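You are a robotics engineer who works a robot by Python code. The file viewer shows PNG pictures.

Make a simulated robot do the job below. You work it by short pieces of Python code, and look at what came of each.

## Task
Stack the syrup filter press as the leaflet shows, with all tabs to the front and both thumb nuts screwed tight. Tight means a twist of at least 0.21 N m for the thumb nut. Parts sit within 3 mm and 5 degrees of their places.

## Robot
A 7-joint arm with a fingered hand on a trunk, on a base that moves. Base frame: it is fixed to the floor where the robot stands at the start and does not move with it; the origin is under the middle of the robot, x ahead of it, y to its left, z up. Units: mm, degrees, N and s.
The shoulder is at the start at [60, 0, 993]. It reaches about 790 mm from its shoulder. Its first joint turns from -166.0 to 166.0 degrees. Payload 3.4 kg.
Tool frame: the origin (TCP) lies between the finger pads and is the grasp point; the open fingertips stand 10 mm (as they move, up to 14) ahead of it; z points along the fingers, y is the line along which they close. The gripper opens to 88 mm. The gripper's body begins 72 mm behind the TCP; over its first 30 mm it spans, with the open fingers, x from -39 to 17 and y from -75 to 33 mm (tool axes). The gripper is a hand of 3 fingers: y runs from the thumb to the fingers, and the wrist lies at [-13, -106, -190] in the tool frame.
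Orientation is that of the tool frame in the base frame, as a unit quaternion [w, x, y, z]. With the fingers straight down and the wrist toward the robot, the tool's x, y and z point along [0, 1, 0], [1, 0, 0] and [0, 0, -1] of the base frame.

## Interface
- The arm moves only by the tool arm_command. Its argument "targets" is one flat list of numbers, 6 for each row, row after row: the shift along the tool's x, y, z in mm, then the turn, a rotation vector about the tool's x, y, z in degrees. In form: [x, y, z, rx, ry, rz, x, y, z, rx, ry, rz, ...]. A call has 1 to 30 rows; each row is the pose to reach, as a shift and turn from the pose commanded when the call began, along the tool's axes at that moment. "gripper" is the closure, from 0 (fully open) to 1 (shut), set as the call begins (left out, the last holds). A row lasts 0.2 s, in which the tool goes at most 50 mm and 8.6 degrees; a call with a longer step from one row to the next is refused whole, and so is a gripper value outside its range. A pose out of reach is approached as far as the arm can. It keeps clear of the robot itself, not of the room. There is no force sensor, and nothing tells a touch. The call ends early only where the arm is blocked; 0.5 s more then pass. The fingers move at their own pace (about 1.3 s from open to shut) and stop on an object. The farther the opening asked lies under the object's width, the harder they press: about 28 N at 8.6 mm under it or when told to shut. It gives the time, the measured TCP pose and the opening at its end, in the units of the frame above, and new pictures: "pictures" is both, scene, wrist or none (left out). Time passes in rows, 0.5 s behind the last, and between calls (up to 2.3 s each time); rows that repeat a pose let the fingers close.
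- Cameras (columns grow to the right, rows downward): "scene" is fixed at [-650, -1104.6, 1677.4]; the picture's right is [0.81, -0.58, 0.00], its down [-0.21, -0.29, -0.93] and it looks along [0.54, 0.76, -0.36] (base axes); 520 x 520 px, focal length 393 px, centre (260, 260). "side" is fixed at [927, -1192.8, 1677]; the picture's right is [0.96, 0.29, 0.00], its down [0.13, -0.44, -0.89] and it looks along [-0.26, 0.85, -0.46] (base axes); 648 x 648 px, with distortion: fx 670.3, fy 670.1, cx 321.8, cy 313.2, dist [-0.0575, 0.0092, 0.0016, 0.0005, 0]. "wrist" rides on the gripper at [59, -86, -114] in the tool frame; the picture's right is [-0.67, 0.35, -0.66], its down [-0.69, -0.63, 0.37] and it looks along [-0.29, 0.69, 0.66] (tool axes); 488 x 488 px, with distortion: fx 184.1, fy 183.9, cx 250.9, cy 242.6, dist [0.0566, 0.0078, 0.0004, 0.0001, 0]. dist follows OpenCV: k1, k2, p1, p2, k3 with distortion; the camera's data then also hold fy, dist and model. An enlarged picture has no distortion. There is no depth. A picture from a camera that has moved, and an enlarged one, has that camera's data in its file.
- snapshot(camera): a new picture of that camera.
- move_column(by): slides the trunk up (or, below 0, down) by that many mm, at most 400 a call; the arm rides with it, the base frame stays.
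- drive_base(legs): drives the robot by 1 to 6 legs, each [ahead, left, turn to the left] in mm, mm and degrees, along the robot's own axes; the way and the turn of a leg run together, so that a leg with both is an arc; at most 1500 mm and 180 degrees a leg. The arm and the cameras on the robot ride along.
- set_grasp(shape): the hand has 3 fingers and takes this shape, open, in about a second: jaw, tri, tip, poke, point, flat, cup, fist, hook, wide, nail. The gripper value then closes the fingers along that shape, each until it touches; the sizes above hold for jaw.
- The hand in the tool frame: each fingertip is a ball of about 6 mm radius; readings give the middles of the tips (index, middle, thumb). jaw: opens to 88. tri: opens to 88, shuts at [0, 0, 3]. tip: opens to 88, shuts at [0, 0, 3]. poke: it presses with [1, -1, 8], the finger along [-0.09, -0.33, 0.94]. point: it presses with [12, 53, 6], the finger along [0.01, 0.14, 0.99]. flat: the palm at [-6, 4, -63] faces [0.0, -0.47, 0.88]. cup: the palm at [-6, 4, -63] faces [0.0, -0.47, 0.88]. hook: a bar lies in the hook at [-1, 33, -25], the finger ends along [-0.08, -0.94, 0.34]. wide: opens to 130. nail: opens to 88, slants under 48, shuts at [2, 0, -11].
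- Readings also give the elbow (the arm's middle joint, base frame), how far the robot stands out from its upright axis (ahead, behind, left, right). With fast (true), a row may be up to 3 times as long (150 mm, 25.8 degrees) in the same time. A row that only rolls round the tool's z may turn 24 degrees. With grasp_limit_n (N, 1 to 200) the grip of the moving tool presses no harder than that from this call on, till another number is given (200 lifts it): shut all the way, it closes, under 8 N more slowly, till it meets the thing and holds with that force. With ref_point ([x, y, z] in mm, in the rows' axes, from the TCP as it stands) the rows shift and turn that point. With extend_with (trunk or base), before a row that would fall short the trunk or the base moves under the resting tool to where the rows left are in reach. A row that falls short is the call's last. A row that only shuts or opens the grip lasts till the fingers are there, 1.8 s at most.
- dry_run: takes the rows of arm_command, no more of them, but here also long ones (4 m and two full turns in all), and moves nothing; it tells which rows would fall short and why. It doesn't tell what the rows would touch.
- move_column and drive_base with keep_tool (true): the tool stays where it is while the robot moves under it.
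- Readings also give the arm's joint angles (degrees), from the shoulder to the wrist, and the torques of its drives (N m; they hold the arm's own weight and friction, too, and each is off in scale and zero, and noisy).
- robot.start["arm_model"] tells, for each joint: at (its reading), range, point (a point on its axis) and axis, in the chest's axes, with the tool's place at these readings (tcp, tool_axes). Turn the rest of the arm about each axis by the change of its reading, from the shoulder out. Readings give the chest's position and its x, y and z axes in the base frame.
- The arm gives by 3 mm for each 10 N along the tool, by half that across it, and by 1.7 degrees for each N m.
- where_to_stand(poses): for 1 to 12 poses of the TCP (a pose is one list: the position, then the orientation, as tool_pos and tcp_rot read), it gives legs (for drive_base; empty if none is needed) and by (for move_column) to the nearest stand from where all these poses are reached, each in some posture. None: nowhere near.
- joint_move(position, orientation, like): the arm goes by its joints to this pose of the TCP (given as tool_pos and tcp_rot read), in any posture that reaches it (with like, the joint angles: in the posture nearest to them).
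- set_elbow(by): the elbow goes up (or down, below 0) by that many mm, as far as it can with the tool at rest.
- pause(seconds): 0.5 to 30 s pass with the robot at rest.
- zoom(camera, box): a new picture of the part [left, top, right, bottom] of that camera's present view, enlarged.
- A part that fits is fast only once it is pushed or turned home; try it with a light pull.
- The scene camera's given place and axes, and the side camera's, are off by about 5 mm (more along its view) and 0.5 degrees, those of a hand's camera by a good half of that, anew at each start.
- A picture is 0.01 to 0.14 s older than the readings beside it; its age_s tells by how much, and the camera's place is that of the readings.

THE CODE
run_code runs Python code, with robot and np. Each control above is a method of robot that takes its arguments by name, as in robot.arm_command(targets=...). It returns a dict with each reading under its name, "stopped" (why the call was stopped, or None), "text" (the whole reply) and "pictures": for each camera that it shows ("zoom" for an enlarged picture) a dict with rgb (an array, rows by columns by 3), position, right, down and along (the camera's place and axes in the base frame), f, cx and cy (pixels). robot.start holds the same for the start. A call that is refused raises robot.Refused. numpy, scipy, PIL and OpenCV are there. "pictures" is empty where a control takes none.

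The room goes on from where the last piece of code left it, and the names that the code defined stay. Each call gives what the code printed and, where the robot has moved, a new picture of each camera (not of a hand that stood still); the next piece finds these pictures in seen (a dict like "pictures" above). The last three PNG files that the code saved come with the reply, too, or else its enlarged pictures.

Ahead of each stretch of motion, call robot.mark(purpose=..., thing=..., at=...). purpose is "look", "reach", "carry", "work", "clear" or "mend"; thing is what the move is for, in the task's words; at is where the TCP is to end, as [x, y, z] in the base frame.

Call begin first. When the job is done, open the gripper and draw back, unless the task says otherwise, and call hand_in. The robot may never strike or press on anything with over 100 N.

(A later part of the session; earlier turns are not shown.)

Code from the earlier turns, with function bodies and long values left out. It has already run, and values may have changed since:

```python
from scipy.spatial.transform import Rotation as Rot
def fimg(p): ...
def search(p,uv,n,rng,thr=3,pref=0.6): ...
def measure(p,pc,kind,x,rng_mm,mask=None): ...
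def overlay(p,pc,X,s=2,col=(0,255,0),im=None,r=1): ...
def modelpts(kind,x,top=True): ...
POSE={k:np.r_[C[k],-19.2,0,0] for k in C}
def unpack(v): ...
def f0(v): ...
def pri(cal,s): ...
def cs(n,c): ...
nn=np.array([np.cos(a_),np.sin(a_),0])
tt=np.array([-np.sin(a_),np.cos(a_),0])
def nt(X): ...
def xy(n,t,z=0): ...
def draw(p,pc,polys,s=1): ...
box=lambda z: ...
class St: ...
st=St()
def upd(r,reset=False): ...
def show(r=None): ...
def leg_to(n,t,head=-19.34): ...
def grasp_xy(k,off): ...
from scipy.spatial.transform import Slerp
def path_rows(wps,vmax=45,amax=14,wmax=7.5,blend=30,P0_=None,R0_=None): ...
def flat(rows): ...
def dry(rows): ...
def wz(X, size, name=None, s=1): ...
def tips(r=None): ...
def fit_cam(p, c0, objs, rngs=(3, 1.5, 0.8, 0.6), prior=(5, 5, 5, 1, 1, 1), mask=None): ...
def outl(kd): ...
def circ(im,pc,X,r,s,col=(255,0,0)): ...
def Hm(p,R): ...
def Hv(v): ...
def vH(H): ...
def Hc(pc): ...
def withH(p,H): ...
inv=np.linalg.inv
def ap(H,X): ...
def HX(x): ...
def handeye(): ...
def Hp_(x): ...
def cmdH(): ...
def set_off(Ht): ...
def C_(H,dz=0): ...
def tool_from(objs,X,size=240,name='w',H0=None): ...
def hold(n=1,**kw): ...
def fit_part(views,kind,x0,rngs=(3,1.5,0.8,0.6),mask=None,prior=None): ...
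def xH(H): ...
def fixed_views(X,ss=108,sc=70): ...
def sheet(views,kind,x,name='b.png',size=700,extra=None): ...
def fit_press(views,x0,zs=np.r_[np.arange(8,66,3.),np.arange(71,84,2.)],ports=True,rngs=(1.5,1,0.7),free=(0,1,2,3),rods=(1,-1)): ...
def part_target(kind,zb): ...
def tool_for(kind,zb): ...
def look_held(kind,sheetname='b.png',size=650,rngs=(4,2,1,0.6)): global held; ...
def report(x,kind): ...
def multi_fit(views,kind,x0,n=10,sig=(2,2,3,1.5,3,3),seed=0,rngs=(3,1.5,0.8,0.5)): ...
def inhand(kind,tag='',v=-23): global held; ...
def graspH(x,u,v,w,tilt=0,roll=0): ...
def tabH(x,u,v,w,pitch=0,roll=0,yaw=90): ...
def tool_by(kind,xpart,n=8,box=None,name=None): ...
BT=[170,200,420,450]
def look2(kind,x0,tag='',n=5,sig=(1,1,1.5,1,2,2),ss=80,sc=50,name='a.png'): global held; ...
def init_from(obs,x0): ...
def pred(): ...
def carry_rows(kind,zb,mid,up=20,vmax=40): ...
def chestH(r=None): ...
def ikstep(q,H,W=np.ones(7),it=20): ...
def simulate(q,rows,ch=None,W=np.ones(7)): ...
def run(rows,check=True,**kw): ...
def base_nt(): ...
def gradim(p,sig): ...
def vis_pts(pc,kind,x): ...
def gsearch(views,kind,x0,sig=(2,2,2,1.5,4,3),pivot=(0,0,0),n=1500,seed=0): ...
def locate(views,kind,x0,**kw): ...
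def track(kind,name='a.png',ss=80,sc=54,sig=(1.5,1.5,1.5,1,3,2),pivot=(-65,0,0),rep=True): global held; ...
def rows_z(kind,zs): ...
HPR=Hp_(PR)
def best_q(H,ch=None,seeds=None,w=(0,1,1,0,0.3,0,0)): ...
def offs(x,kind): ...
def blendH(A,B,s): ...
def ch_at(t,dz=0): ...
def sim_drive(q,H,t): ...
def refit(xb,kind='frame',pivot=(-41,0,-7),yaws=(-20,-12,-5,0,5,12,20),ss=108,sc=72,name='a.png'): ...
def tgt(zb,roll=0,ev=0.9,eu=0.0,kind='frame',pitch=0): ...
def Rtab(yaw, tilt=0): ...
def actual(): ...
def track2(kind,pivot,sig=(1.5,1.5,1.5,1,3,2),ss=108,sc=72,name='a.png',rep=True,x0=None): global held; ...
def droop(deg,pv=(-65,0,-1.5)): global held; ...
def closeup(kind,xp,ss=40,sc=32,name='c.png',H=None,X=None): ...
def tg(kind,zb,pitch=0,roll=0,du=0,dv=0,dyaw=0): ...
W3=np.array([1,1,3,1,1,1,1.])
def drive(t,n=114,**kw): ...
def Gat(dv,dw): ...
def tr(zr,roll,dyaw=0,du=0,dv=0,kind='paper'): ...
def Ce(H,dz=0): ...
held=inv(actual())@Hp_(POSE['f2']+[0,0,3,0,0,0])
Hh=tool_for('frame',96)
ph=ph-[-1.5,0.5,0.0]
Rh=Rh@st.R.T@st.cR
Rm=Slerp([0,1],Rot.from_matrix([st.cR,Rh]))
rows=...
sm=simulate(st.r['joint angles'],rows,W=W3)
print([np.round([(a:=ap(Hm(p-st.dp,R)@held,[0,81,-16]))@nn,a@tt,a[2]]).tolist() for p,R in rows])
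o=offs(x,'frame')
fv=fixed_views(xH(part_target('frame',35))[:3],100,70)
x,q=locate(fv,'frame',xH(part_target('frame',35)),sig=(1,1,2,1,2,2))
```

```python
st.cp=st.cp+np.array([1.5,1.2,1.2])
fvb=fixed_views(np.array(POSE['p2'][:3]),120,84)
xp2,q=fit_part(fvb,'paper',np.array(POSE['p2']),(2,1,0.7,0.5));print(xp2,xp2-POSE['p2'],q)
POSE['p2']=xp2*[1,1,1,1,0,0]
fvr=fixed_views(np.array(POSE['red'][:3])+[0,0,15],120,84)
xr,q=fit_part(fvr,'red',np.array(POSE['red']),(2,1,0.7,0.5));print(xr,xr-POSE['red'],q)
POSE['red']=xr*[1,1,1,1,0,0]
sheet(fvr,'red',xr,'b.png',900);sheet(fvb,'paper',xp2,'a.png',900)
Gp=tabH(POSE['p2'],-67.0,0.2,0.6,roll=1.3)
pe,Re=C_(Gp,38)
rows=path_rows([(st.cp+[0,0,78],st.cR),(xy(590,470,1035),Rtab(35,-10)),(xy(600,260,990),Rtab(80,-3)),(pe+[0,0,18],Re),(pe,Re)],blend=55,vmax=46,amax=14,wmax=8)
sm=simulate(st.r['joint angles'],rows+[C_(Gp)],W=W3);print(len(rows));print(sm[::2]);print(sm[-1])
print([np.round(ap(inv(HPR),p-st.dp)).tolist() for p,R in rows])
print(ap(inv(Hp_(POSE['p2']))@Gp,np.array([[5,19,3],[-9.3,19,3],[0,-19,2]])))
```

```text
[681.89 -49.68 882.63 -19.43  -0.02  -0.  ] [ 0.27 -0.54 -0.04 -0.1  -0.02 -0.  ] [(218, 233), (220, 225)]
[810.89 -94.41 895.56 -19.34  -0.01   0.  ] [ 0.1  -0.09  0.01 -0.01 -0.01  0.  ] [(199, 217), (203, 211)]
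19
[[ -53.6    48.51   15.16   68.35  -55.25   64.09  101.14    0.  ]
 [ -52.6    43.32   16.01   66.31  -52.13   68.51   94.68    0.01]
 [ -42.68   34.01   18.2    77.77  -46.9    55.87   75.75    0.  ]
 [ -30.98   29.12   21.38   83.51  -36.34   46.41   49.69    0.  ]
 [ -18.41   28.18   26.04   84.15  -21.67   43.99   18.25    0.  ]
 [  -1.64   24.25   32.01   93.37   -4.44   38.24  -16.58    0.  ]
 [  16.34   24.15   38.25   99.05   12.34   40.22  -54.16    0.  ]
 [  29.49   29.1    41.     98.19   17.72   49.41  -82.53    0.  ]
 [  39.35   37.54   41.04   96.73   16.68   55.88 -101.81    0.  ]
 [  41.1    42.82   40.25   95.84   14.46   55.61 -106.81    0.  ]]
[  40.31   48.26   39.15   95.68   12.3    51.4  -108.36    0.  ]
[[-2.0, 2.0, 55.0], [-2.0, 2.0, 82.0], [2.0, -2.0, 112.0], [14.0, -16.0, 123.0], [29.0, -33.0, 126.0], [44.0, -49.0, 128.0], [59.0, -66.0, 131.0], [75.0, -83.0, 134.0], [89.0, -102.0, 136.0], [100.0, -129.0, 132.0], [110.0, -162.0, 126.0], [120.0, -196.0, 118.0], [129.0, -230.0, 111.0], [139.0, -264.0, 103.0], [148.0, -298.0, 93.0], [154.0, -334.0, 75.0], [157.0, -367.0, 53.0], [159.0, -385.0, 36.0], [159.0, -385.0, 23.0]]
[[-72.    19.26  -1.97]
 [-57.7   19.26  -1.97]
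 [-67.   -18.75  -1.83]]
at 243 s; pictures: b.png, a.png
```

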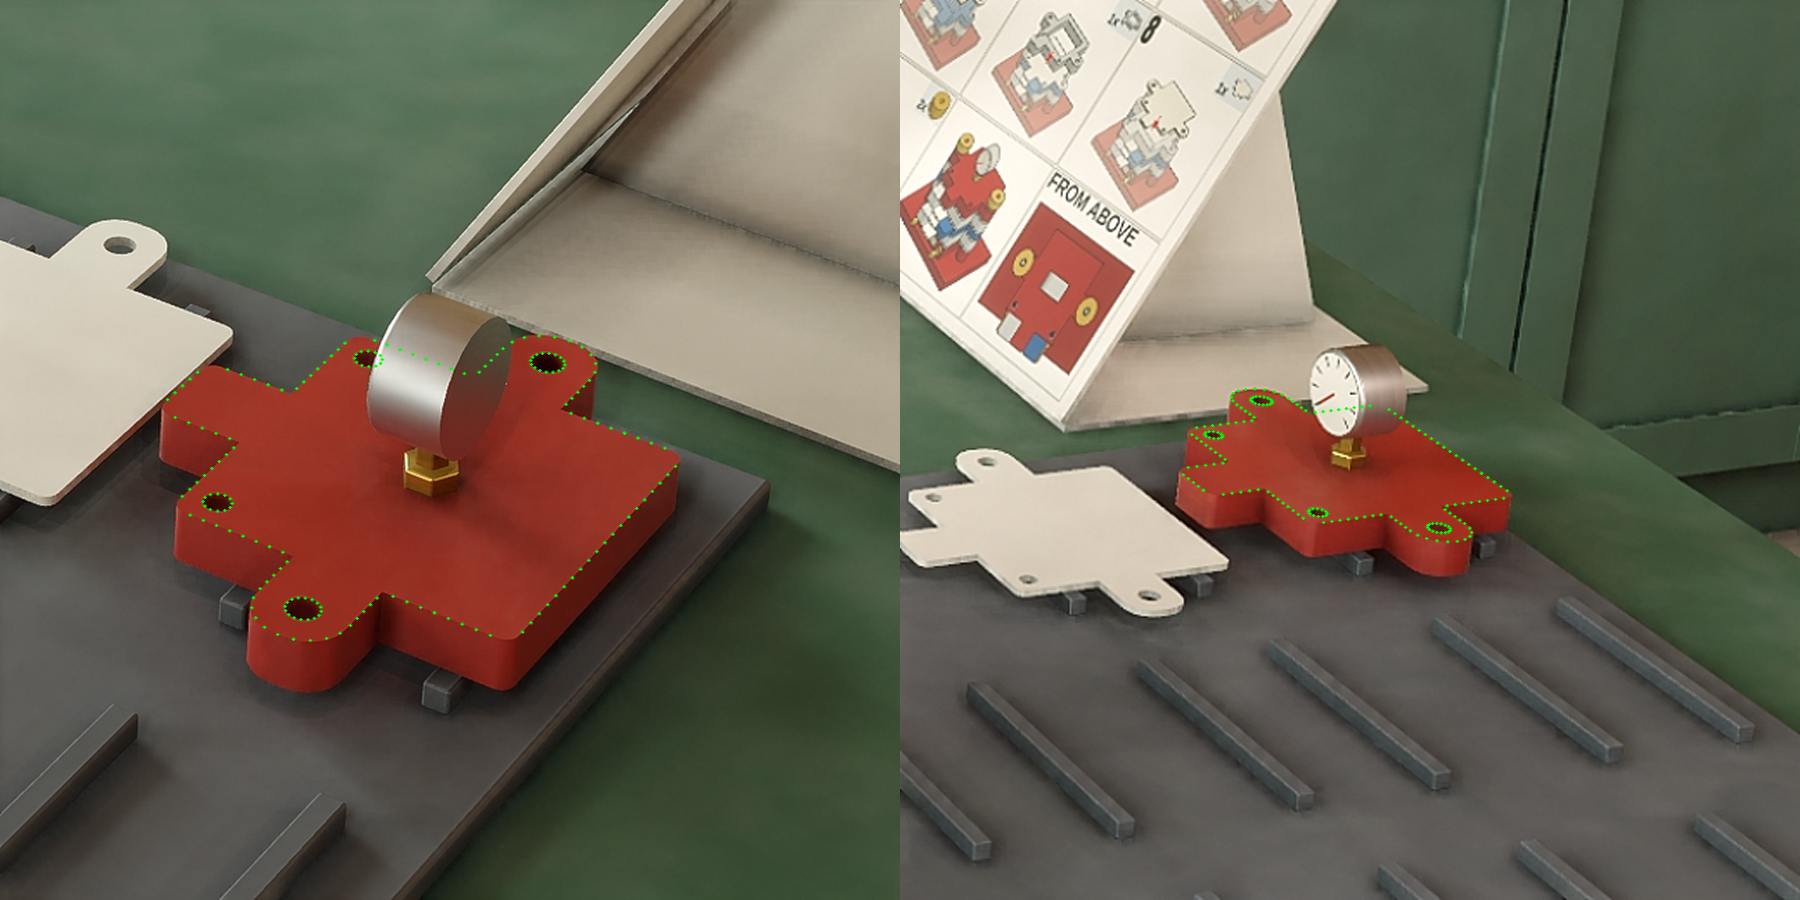

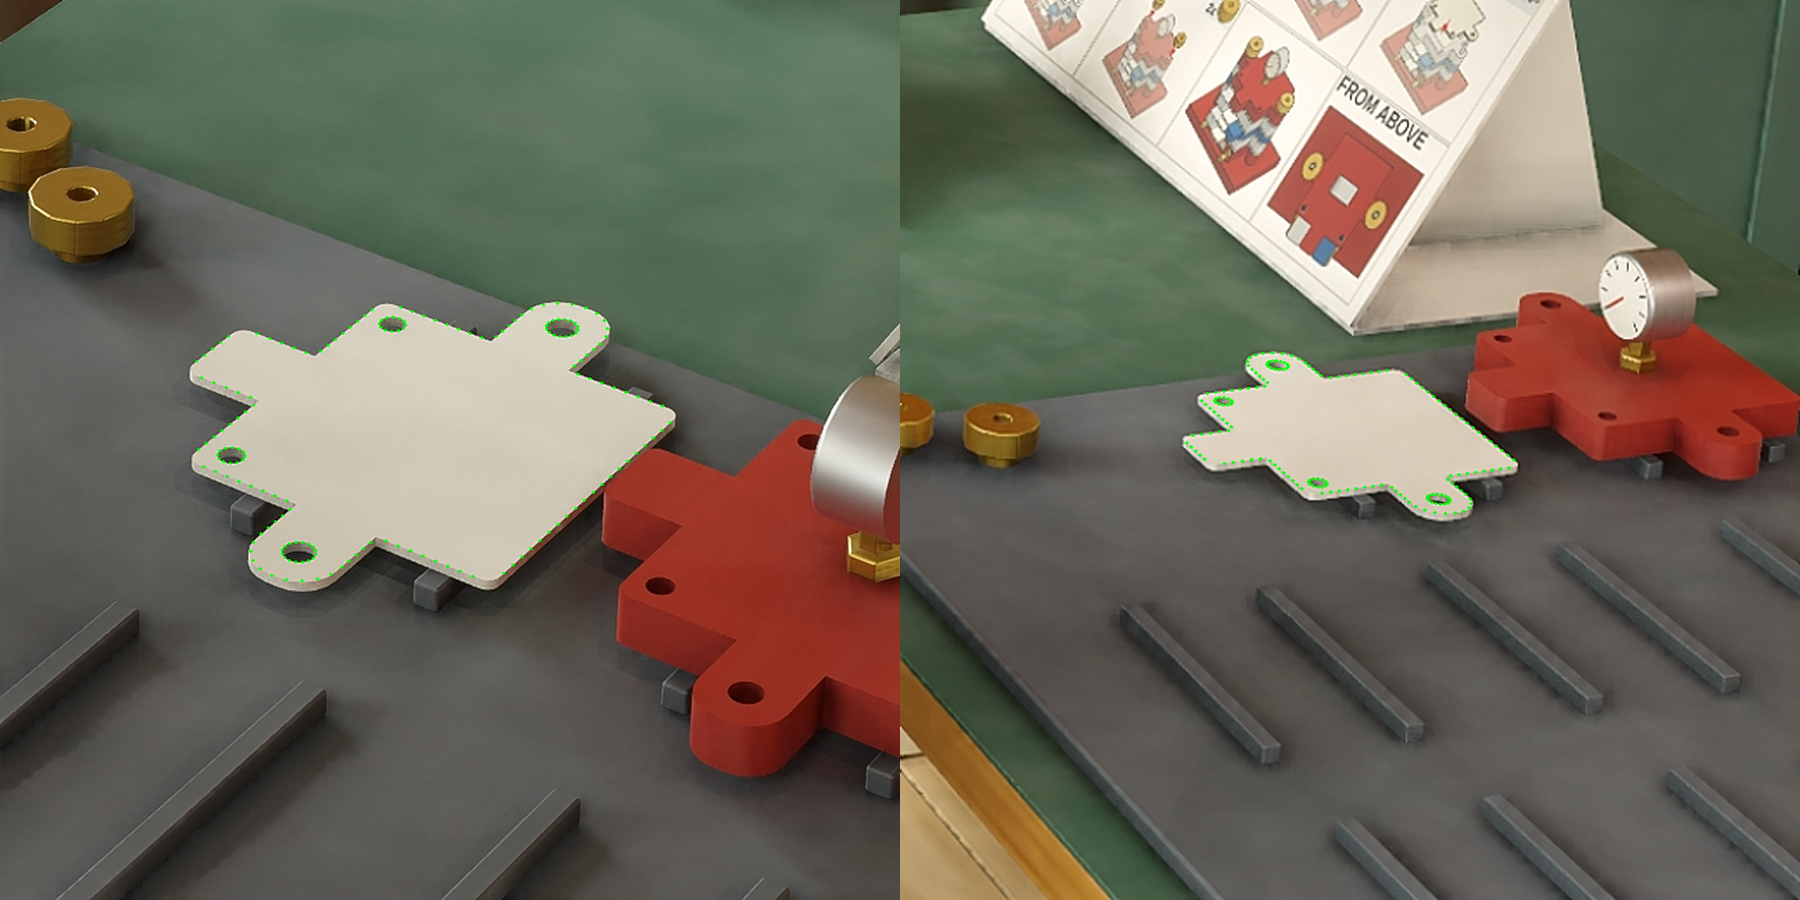

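```python
robot.mark(purpose='reach',thing='paper',at=[float(a) for a in C_(Gp)[0]])
run(rows)
r=robot.set_grasp(shape='jaw');upd(r);show()
Ht,pc=tool_by('paper',POSE['p2'],box=BT,name='b.png')
print(xH(inv(Gp)@Ht),xH(inv(Gp)@actual()), 'dp est',st.p-Ht[:3,3])
fvf=closeup('paper',POSE['p2'],80,60,name='c.png',H=Ht)
```

```text
{'stopped': None, 'clock': 249.2, 'tool_pos': [615.0, -22.8, 918.0], 'grip_width': 87.2, 'fingertips': [[5.1, 50.4, 2.8], [-9.1, 50.8, 3.1], [1.7, -50.7, 0.8]], 'joint angles': [58.1, 60.3, 67.1, 97.1, -17.8, 54.7, -84.9], 'joint torques': [0.72, -9.94, 4.02, -3.08, 0.49, 0.07, -0.01], 'robot x, y, heading': [158.7, 98.4, -19.5], 'trunk travel left (down, up)': [-568.0, 22.0]}
 err pos [-2.48  0.6  -1.53] rot [ 0.2  -0.74 -0.5 ]
fit [(111, 148)] offset [0.17 2.27 1.38] [-0.43  0.94  0.34]
[  1.9    1.75 -34.89   0.33  -0.75  -0.72] [  2.54   0.57 -36.47   0.48  -0.64  -0.44] dp est [-2.3   2.87 -0.15]
at 249 s; pictures: scene, wrist, side, b.png, c.png
```

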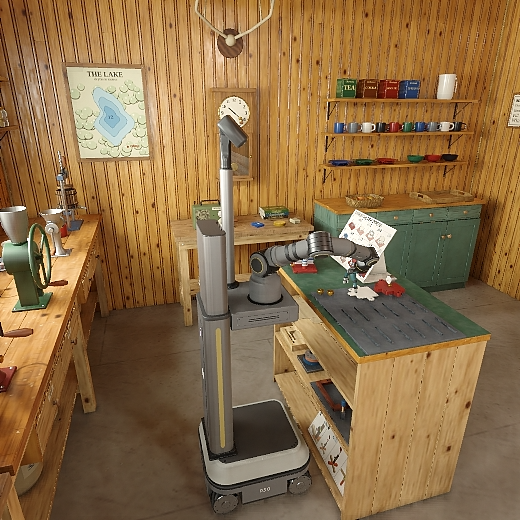

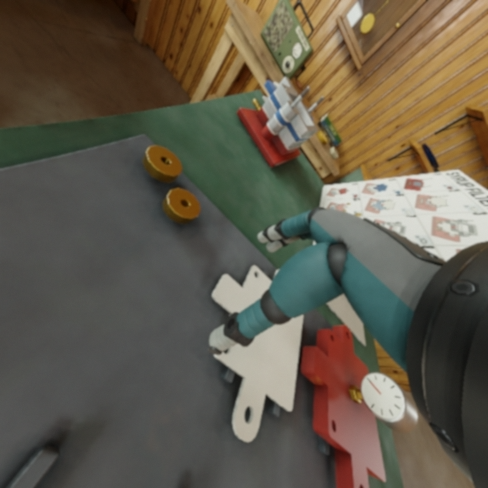

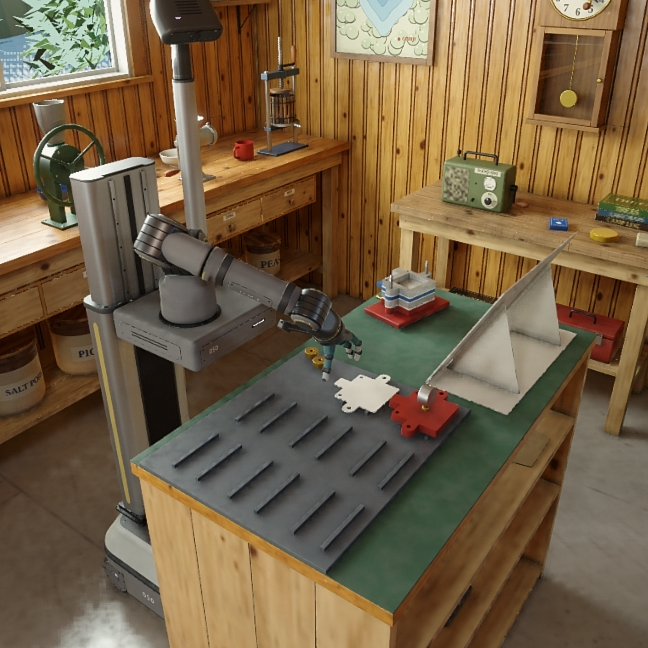

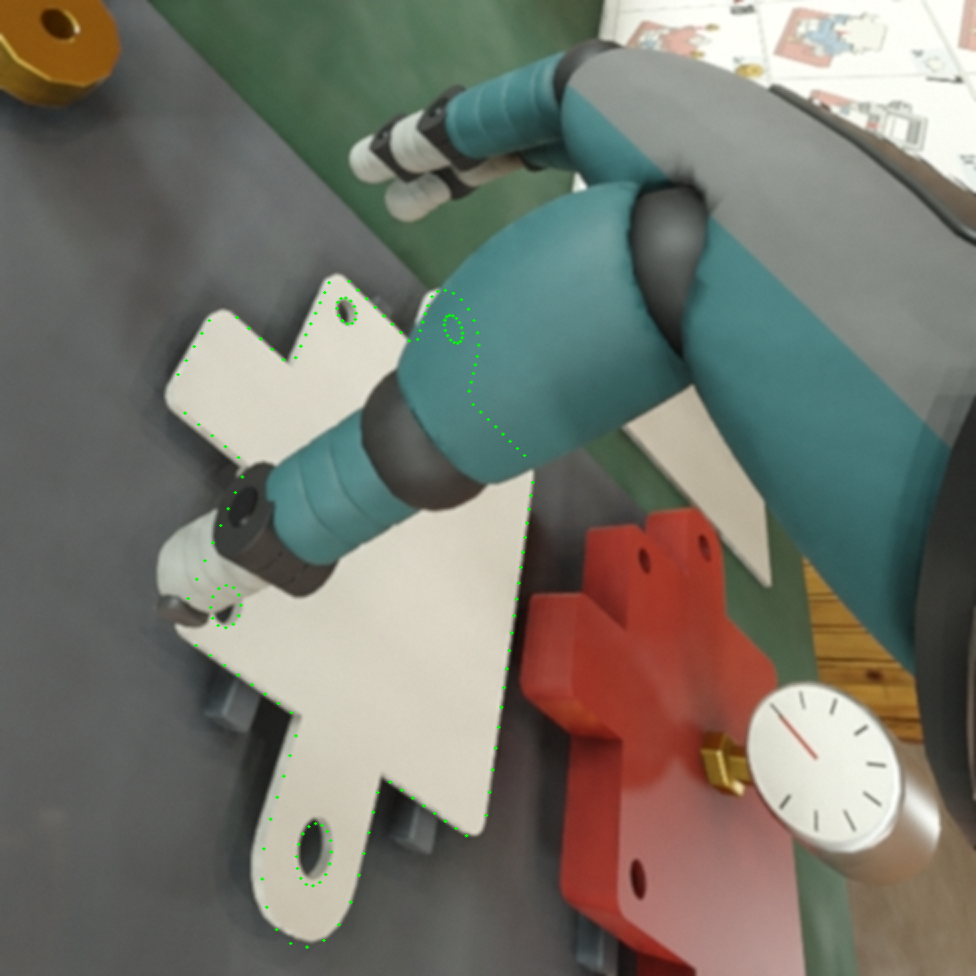

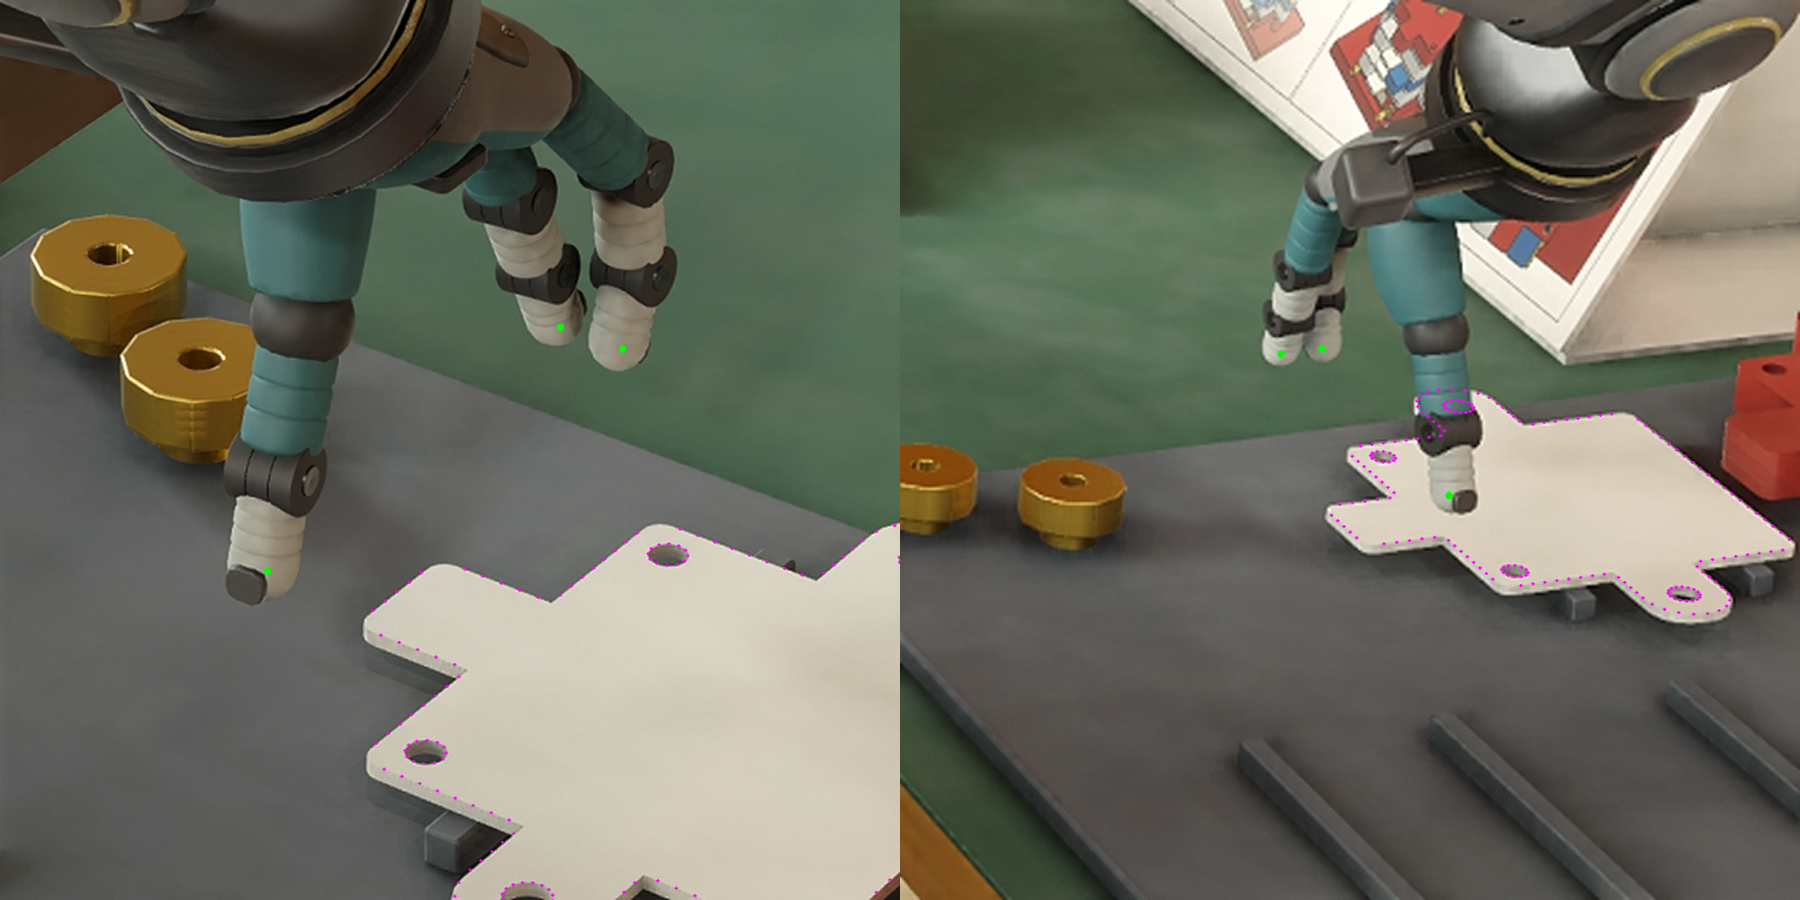

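```python
st.cp=st.p.copy();st.cR=st.R.copy()
st.dp=np.array([-1.9,3.3,-1.2])
def Gat(du,dw): return C_(tabH(POSE['p2'],-67.0+du,0.2,0.9+dw,roll=1.3))
run([Gat(-1.5,26),Gat(-2.5,15),Gat(-2.5,6),Gat(-2,1.5),Gat(0,0)],gripper=0.585);show()
Ht,pc=tool_by('paper',POSE['p2'],box=BT,name='b.png')
print(ap(inv(Hp_(POSE['p2']))@Ht,st.r['fingertips']));print(ap(inv(Hp_(POSE['p2']))@actual(),st.r['fingertips']))
fvf=closeup('paper',POSE['p2'],44,34,name='c.png')
```

```text
{'stopped': None, 'clock': 250.8, 'tool_pos': [617.2, -22.7, 882.7], 'grip_width': 36.5, 'fingertips': [[5.3, 20.6, 2.1], [-9.5, 23.6, 3.4], [0.3, -24.3, 1.5]], 'joint angles': [54.9, 64.2, 63.1, 95.1, -19.9, 52.9, -86.5], 'joint torques': [0.84, -10.75, 4.07, -2.87, 0.48, 0.04, 0.01], 'robot x, y, heading': [158.7, 98.4, -19.5], 'trunk travel left (down, up)': [-568.0, 22.0]}
 err pos [0.32 1.2  0.37] rot [0.13 0.2  0.1 ]
fit [(115, 129)] offset [-1.74  3.14 -1.82] [-0.34 -0.32 -0.26]
[[-72.61  20.92  -0.  ]
 [-57.83  24.03  -1.33]
 [-67.41 -23.95  -0.62]]
[[-72.44  22.08  -0.32]
 [-57.65  25.13  -1.61]
 [-67.36 -22.82  -0.8 ]]
at 251 s; pictures: scene, wrist, side, b.png, c.png
```

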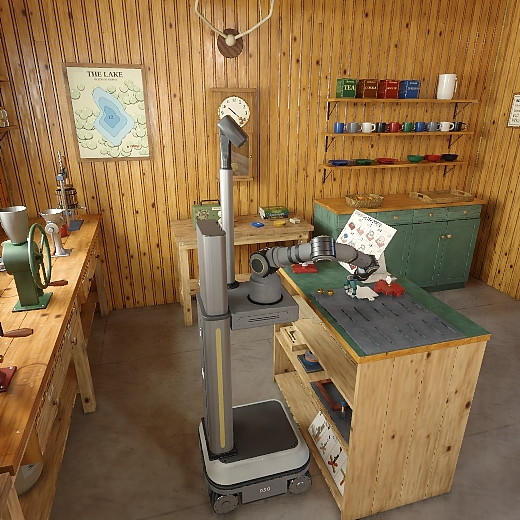

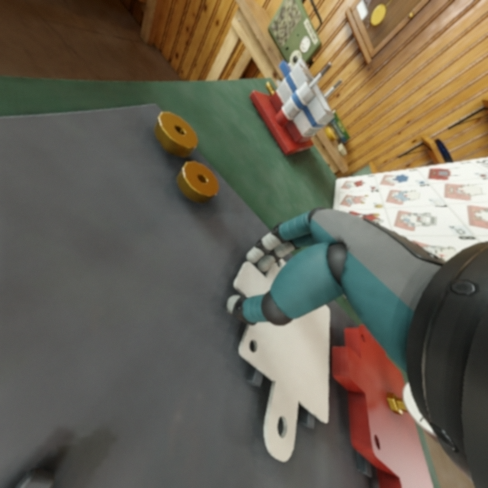

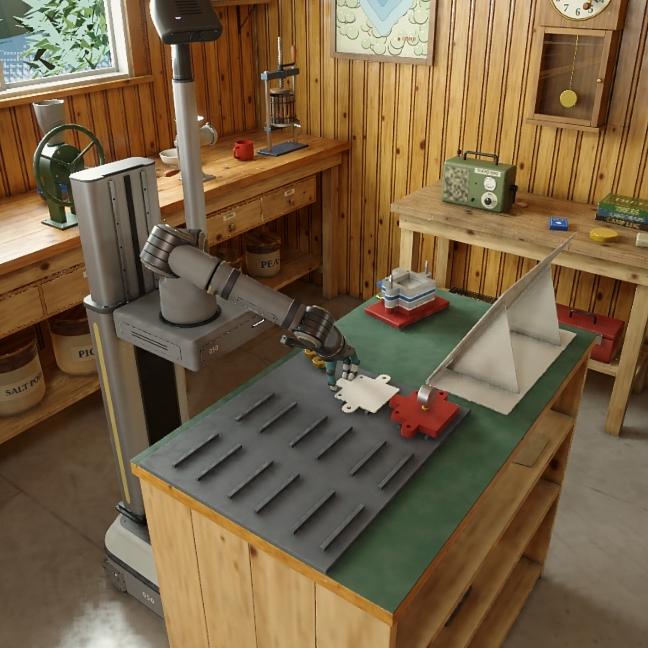

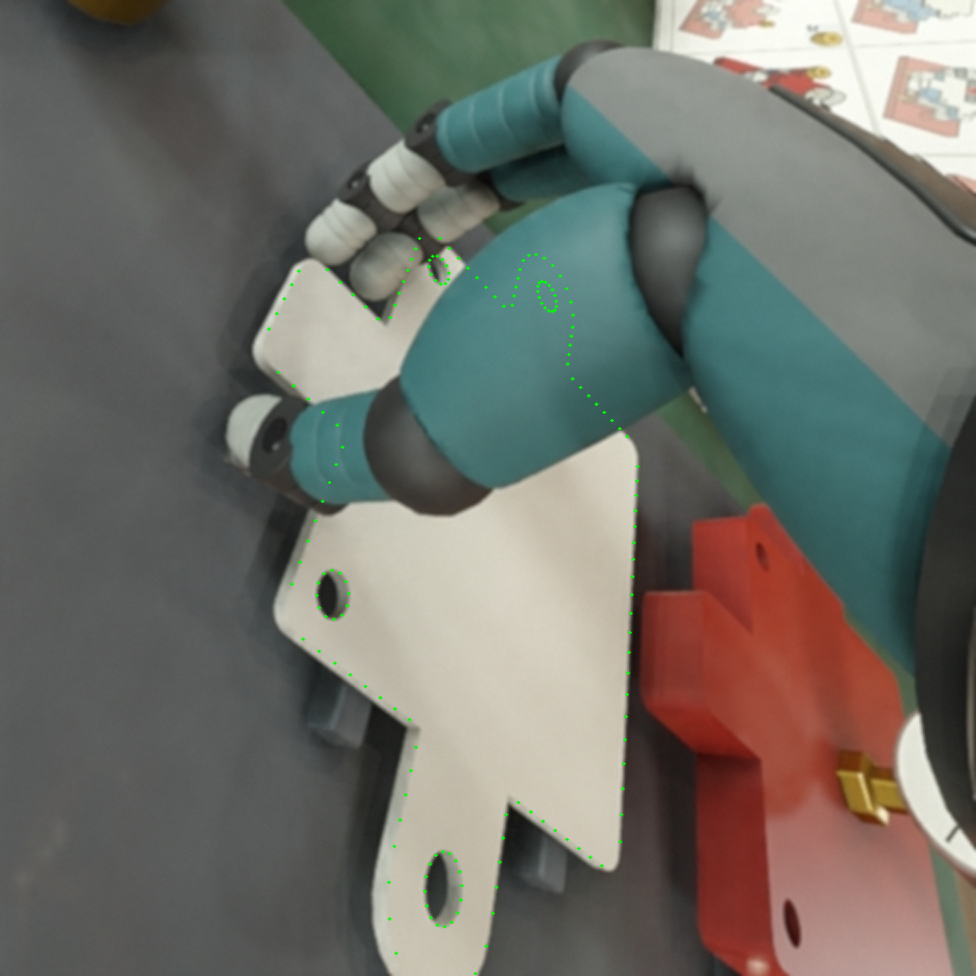

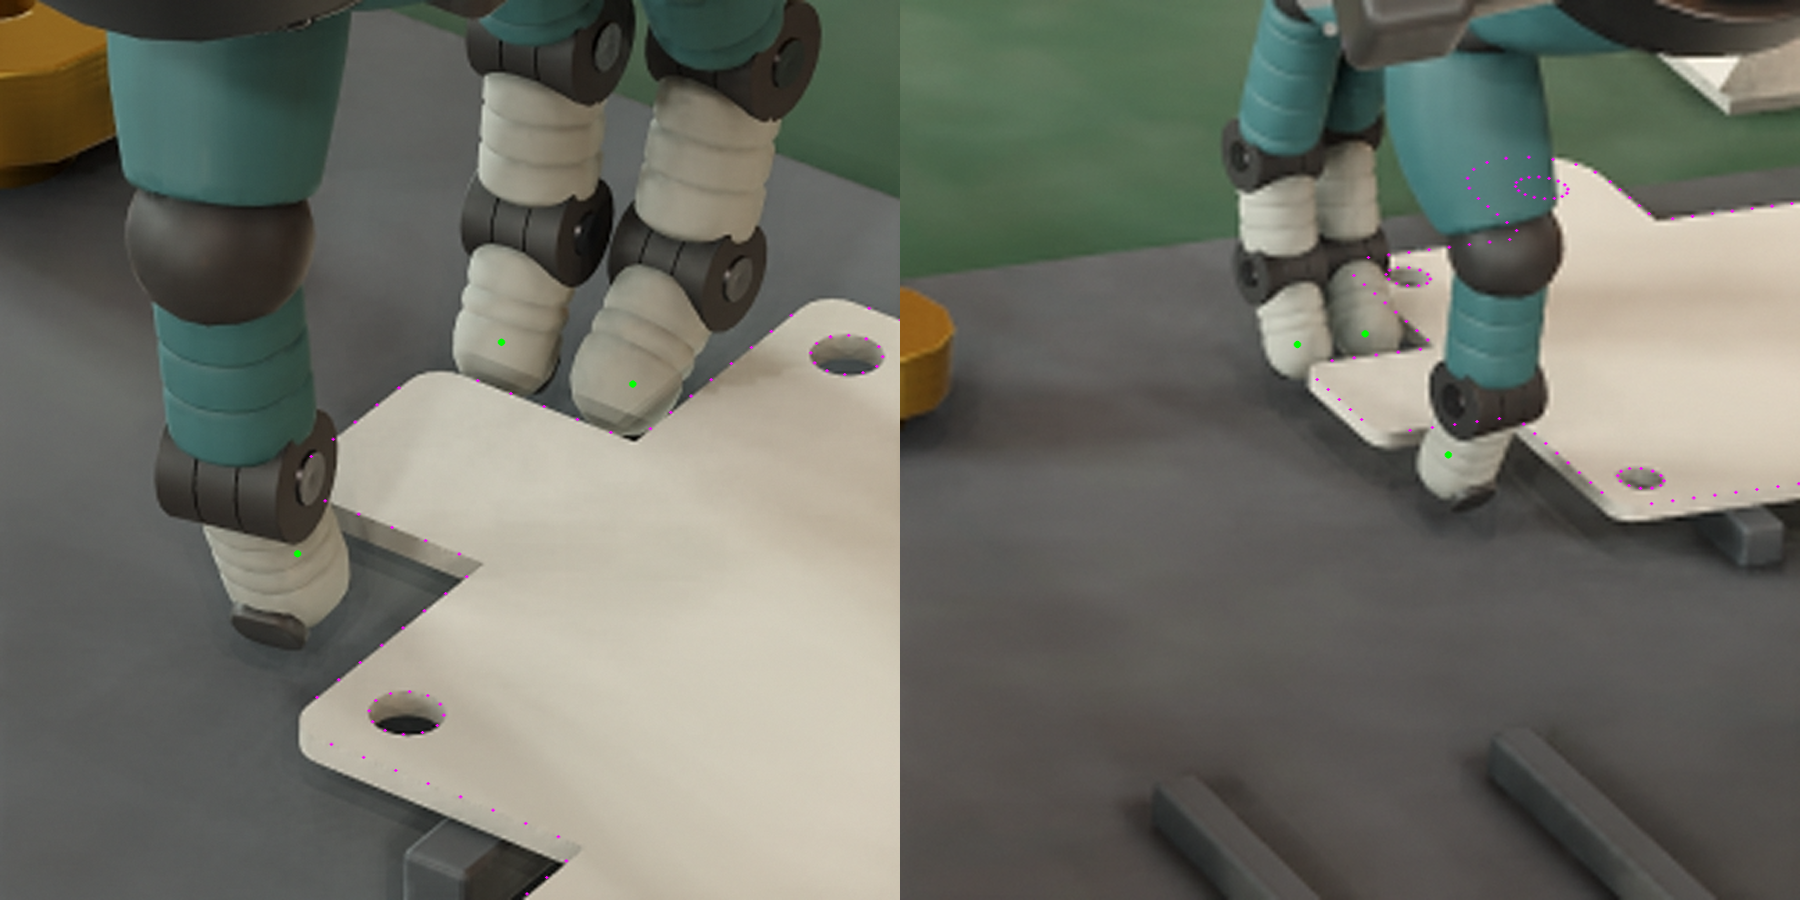

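```python
run([(st.cp+[0,0,-0.9]-0.4*tt+0.2*nn,st.cR)],gripper=0.65);print(st.r['fingertips'],st.r['grip_width'],st.p)
hold(2,gripper=0.765,grasp_limit_n=12);show()
held=inv(actual())@Hp_(POSE['p2'])
x,fv=track2('paper',(-65,0,0),sig=(1,1.5,1,1,2,1),ss=120,sc=84,rep=False,name=None)
fv=closeup('paper',x,44,34)
```

```text
[[5.4, 20.3, 3.1], [-9.1, 21.4, 3.2], [-0.8, -20.8, 1.7]] 28.7 [618.5 -23.7 881.3]
{'stopped': None, 'clock': 252.6, 'tool_pos': [618.4, -23.5, 881.0], 'grip_width': 25.1, 'fingertips': [[5.5, 17.1, 2.4], [-8.9, 17.9, 3.2], [-0.2, -18.4, 2.0]], 'joint angles': [54.9, 64.4, 63.0, 95.0, -19.9, 52.9, -86.6], 'joint torques': [0.78, -10.64, 4.13, -2.85, 0.48, 0.11, 0.0], 'robot x, y, heading': [158.7, 98.4, -19.5], 'trunk travel left (down, up)': [-568.0, 22.0]}
 err pos [ 1.47  0.85 -0.43] rot [0.13 0.2  0.1 ]
252.6 part [682.31 -49.58 882.9  -18.4    0.41   0.  ] vs expected [0.42 0.1  0.27 1.04 0.41 0.  ] [(209, 228), (176, 201)] tips [-71.23  19.29  -3.19 -56.82  19.87  -3.92 -66.12 -16.3   -3.61]
at 253 s; pictures: scene, wrist, side, c.png
```

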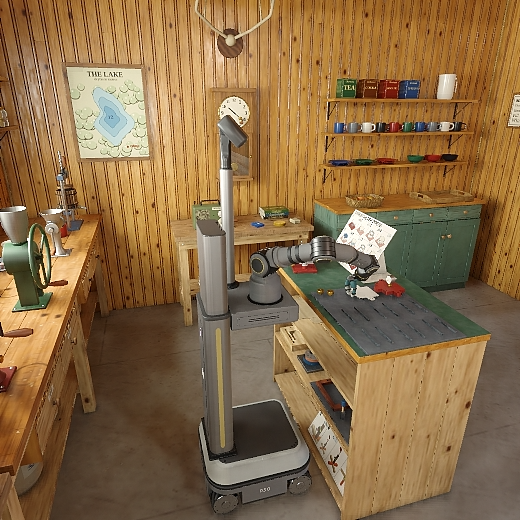

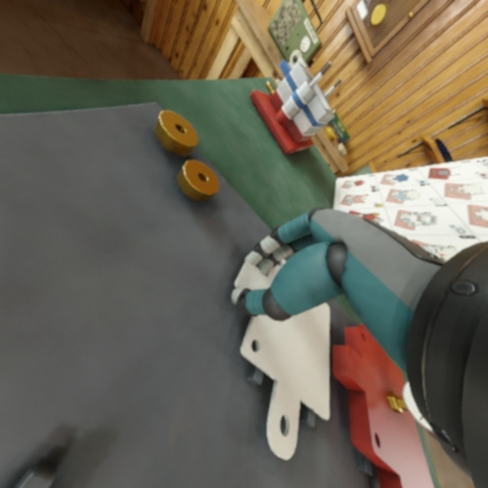

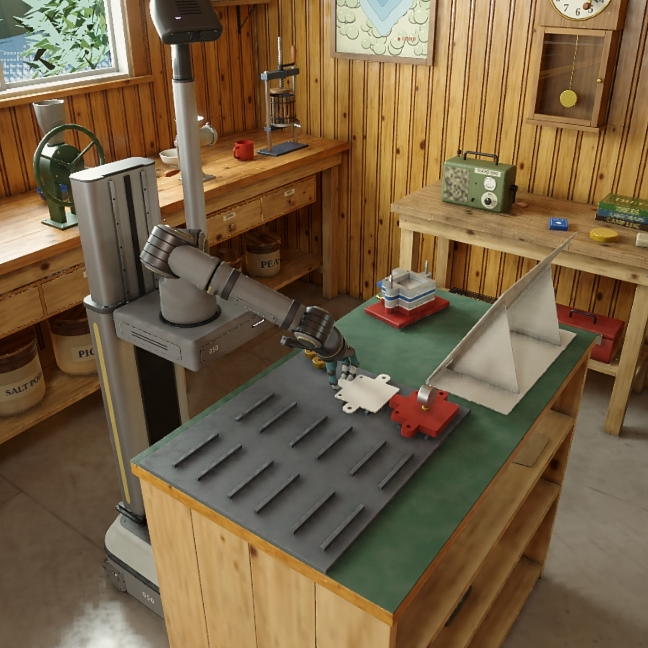

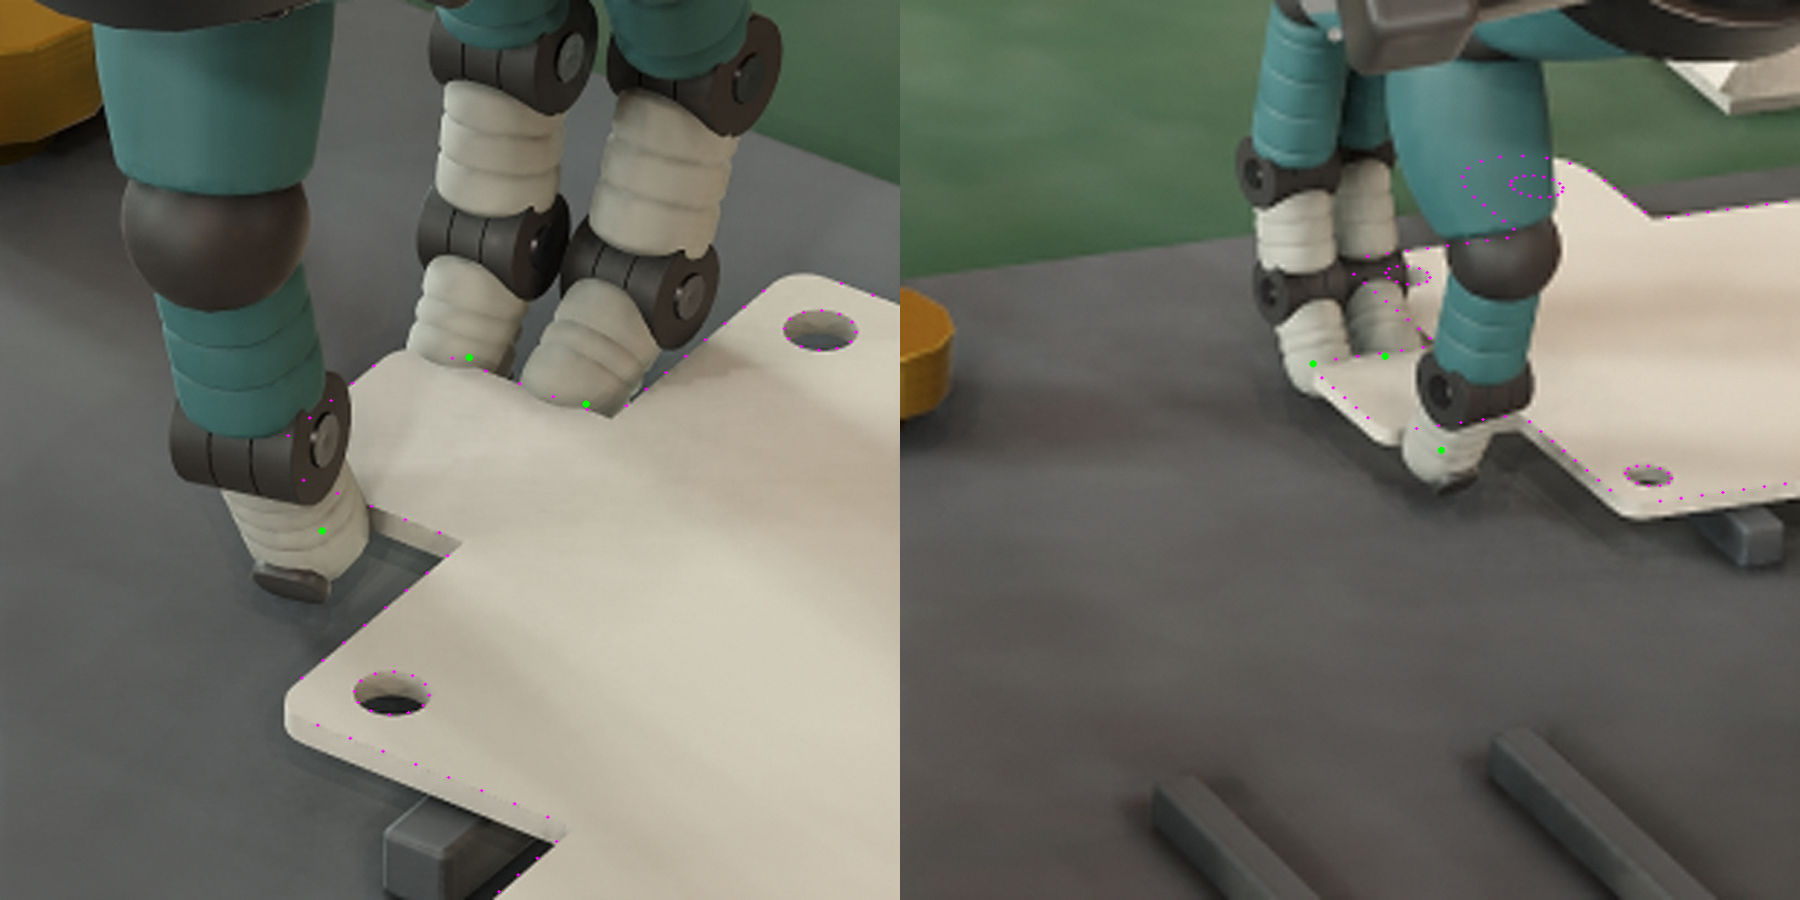

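```python
run([(st.cp+[0,0,1.7]-0.4*nn,st.cR)],gripper=0.66);print(st.r['fingertips'],st.r['grip_width'],st.p)
hold(2,gripper=0.765,grasp_limit_n=12);show()
held=inv(actual())@Hp_(x)
x,fv=track2('paper',(-65,0,0),sig=(1,1.5,1,1,2,1),ss=120,sc=84,rep=False,name=None)
fv=closeup('paper',x,44,34)
```

```text
[[5.2, 19.6, 4.5], [-8.9, 20.2, 2.3], [-0.7, -20.7, 2.4]] 27.0 [618.7 -24.3 882.6]
{'stopped': None, 'clock': 254.5, 'tool_pos': [618.7, -24.3, 882.5], 'grip_width': 23.0, 'fingertips': [[5.2, 17.4, 2.8], [-9.7, 17.9, 3.5], [0.5, -18.2, 3.2]], 'joint angles': [55.0, 64.2, 63.1, 95.0, -19.8, 53.0, -86.5], 'joint torques': [0.74, -10.51, 4.1, -3.0, 0.48, 0.09, -0.01], 'robot x, y, heading': [158.7, 98.4, -19.5], 'trunk travel left (down, up)': [-568.0, 22.0]}
 err pos [ 2.14 -0.09 -0.63] rot [0.13 0.2  0.1 ]
254.5 part [682.56 -48.99 883.43 -18.37   0.92   0.25] vs expected [0.25 0.59 0.52 0.03 0.51 0.25] [(205, 223), (179, 201)] tips [-70.42  18.31  -3.31 -55.5   18.57  -3.82 -66.3  -17.35  -4.35]
at 255 s; pictures: scene, wrist, side, c.png
```

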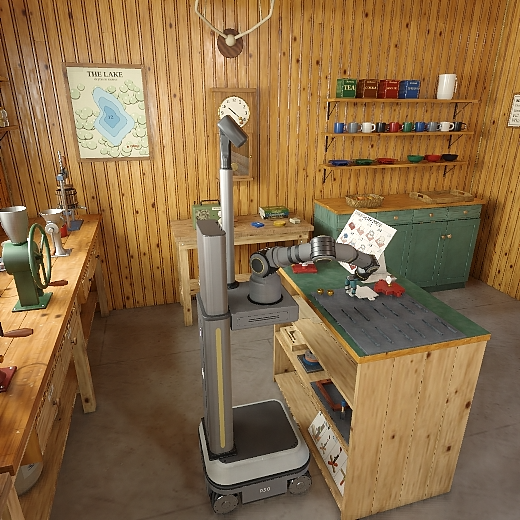

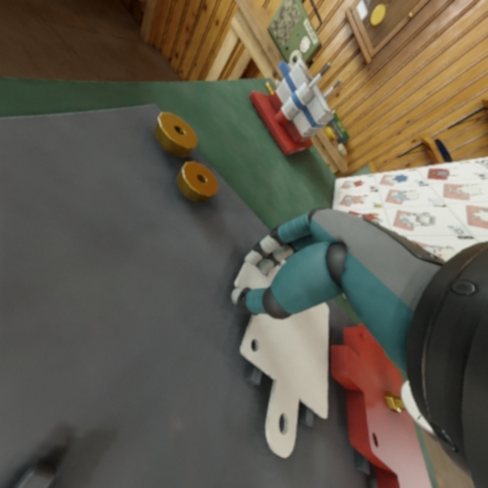

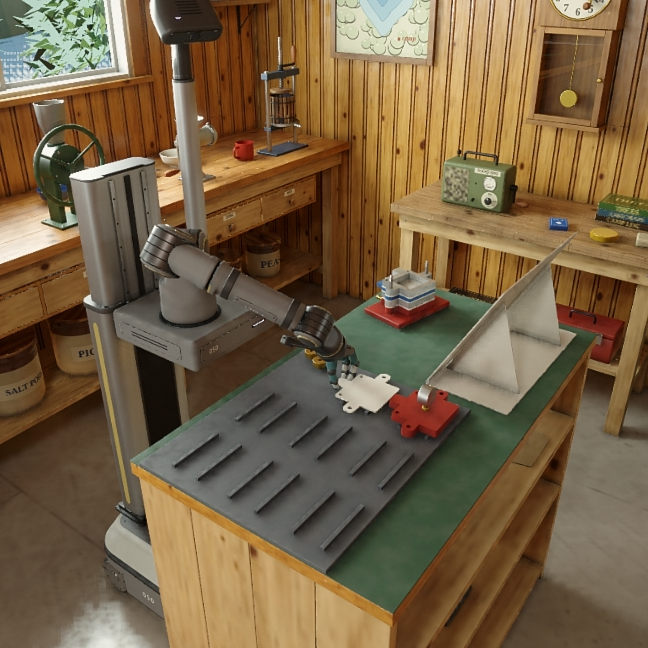

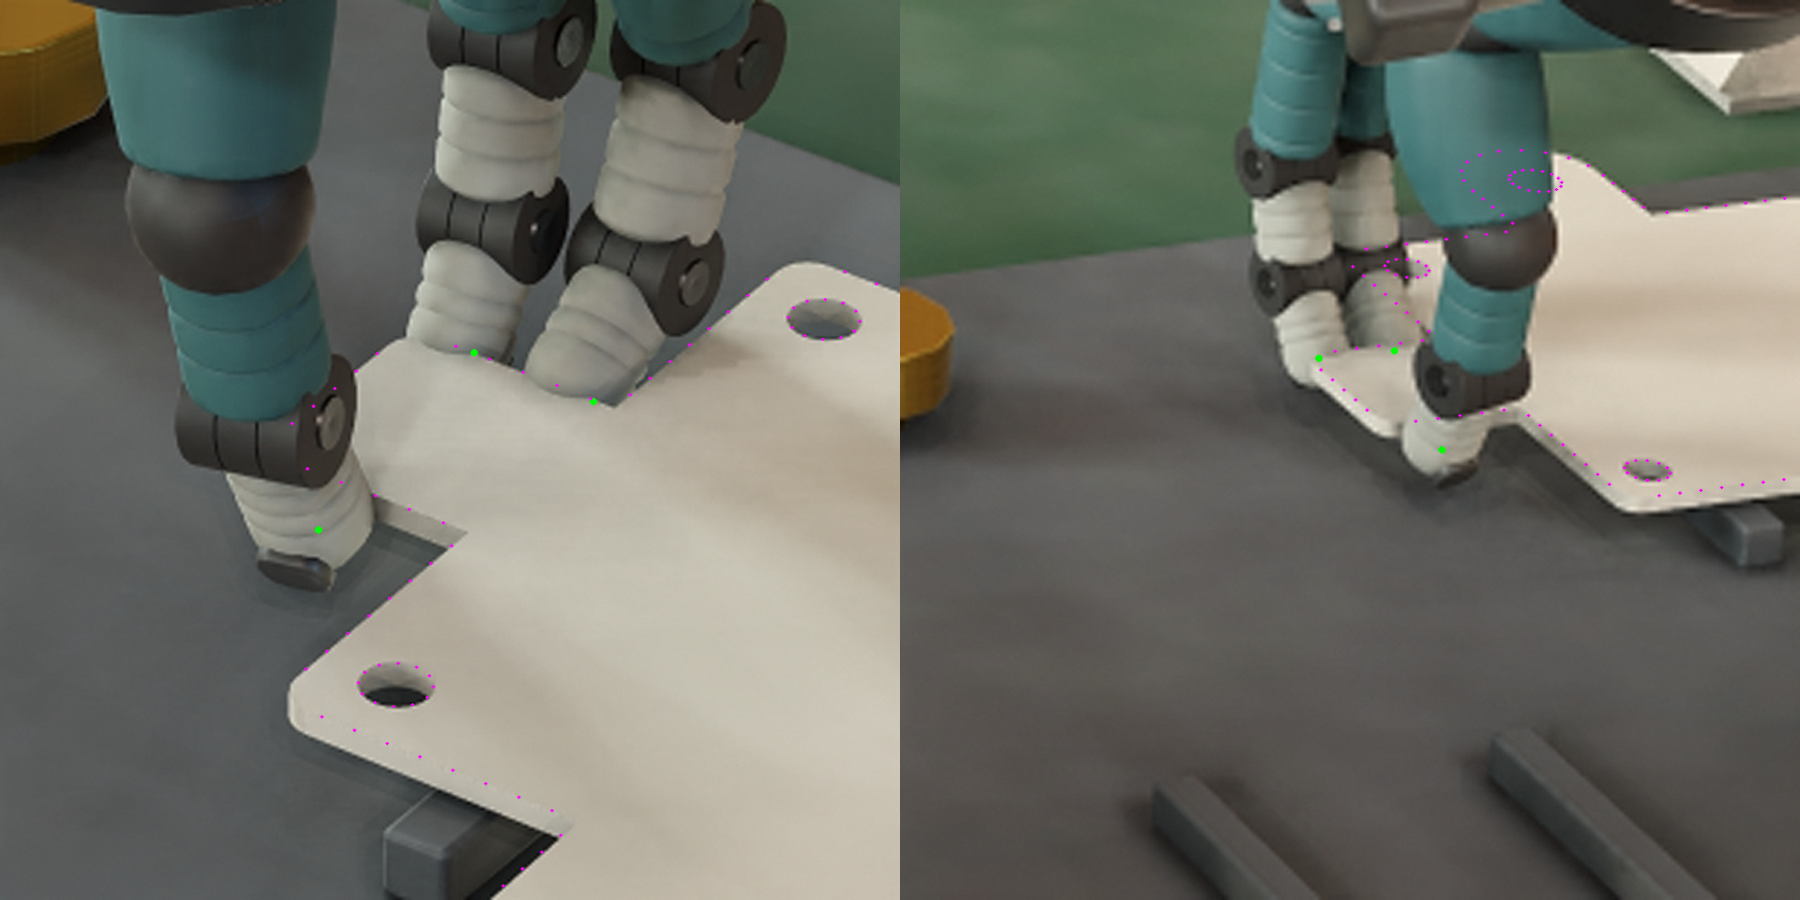

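```python
run([(st.cp-0.8*nn,st.cR)],gripper=0.6);print(st.r['fingertips'],st.r['grip_width'],st.p)
hold(1,gripper=0.655);print(st.r['fingertips'],st.r['grip_width'],st.p)
hold(2,gripper=0.765,grasp_limit_n=12);show()
held=inv(actual())@Hp_(x*[1,1,0,1,0,0]+[0,0,882.7,0,0,0])
x,fv=track2('paper',(-65,0,0),sig=(1,1.5,1,1,2,1),ss=120,sc=84,rep=False,name=None)
fv=closeup('paper',x,44,34)
```

```text
[[5.3, 22.5, 4.1], [-10.1, 22.9, 3.5], [0.4, -24.2, 2.9]] 32.2 [617.7 -23.7 882.9]
[[5.0, 20.6, 3.0], [-8.8, 20.9, 4.5], [-0.1, -20.2, 1.7]] 31.0 [617.7 -23.7 882.9]
{'stopped': None, 'clock': 257.9, 'tool_pos': [617.7, -23.7, 882.9], 'grip_width': 20.2, 'fingertips': [[5.2, 14.8, 2.3], [-9.0, 14.7, 2.8], [0.2, -13.9, 1.1]], 'joint angles': [55.3, 64.0, 63.2, 95.3, -19.8, 53.0, -86.5], 'joint torques': [0.84, -10.68, 3.94, -2.84, 0.39, 0.11, 0.0], 'robot x, y, heading': [158.7, 98.4, -19.5], 'trunk travel left (down, up)': [-568.0, 22.0]}
 err pos [ 1.9   0.25 -0.23] rot [0.13 0.2  0.1 ]
257.9 part [680.04 -51.77 887.76 -16.97  -9.92  -0.42] vs expected [-2.52 -2.78  5.06  1.4  -9.92 -0.42] [(217, 228), (182, 204)] tips [-69.55  21.05   6.65 -55.68  20.4    3.65 -65.71  -7.85   6.28]
at 258 s; pictures: scene, wrist, side, c.png
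```

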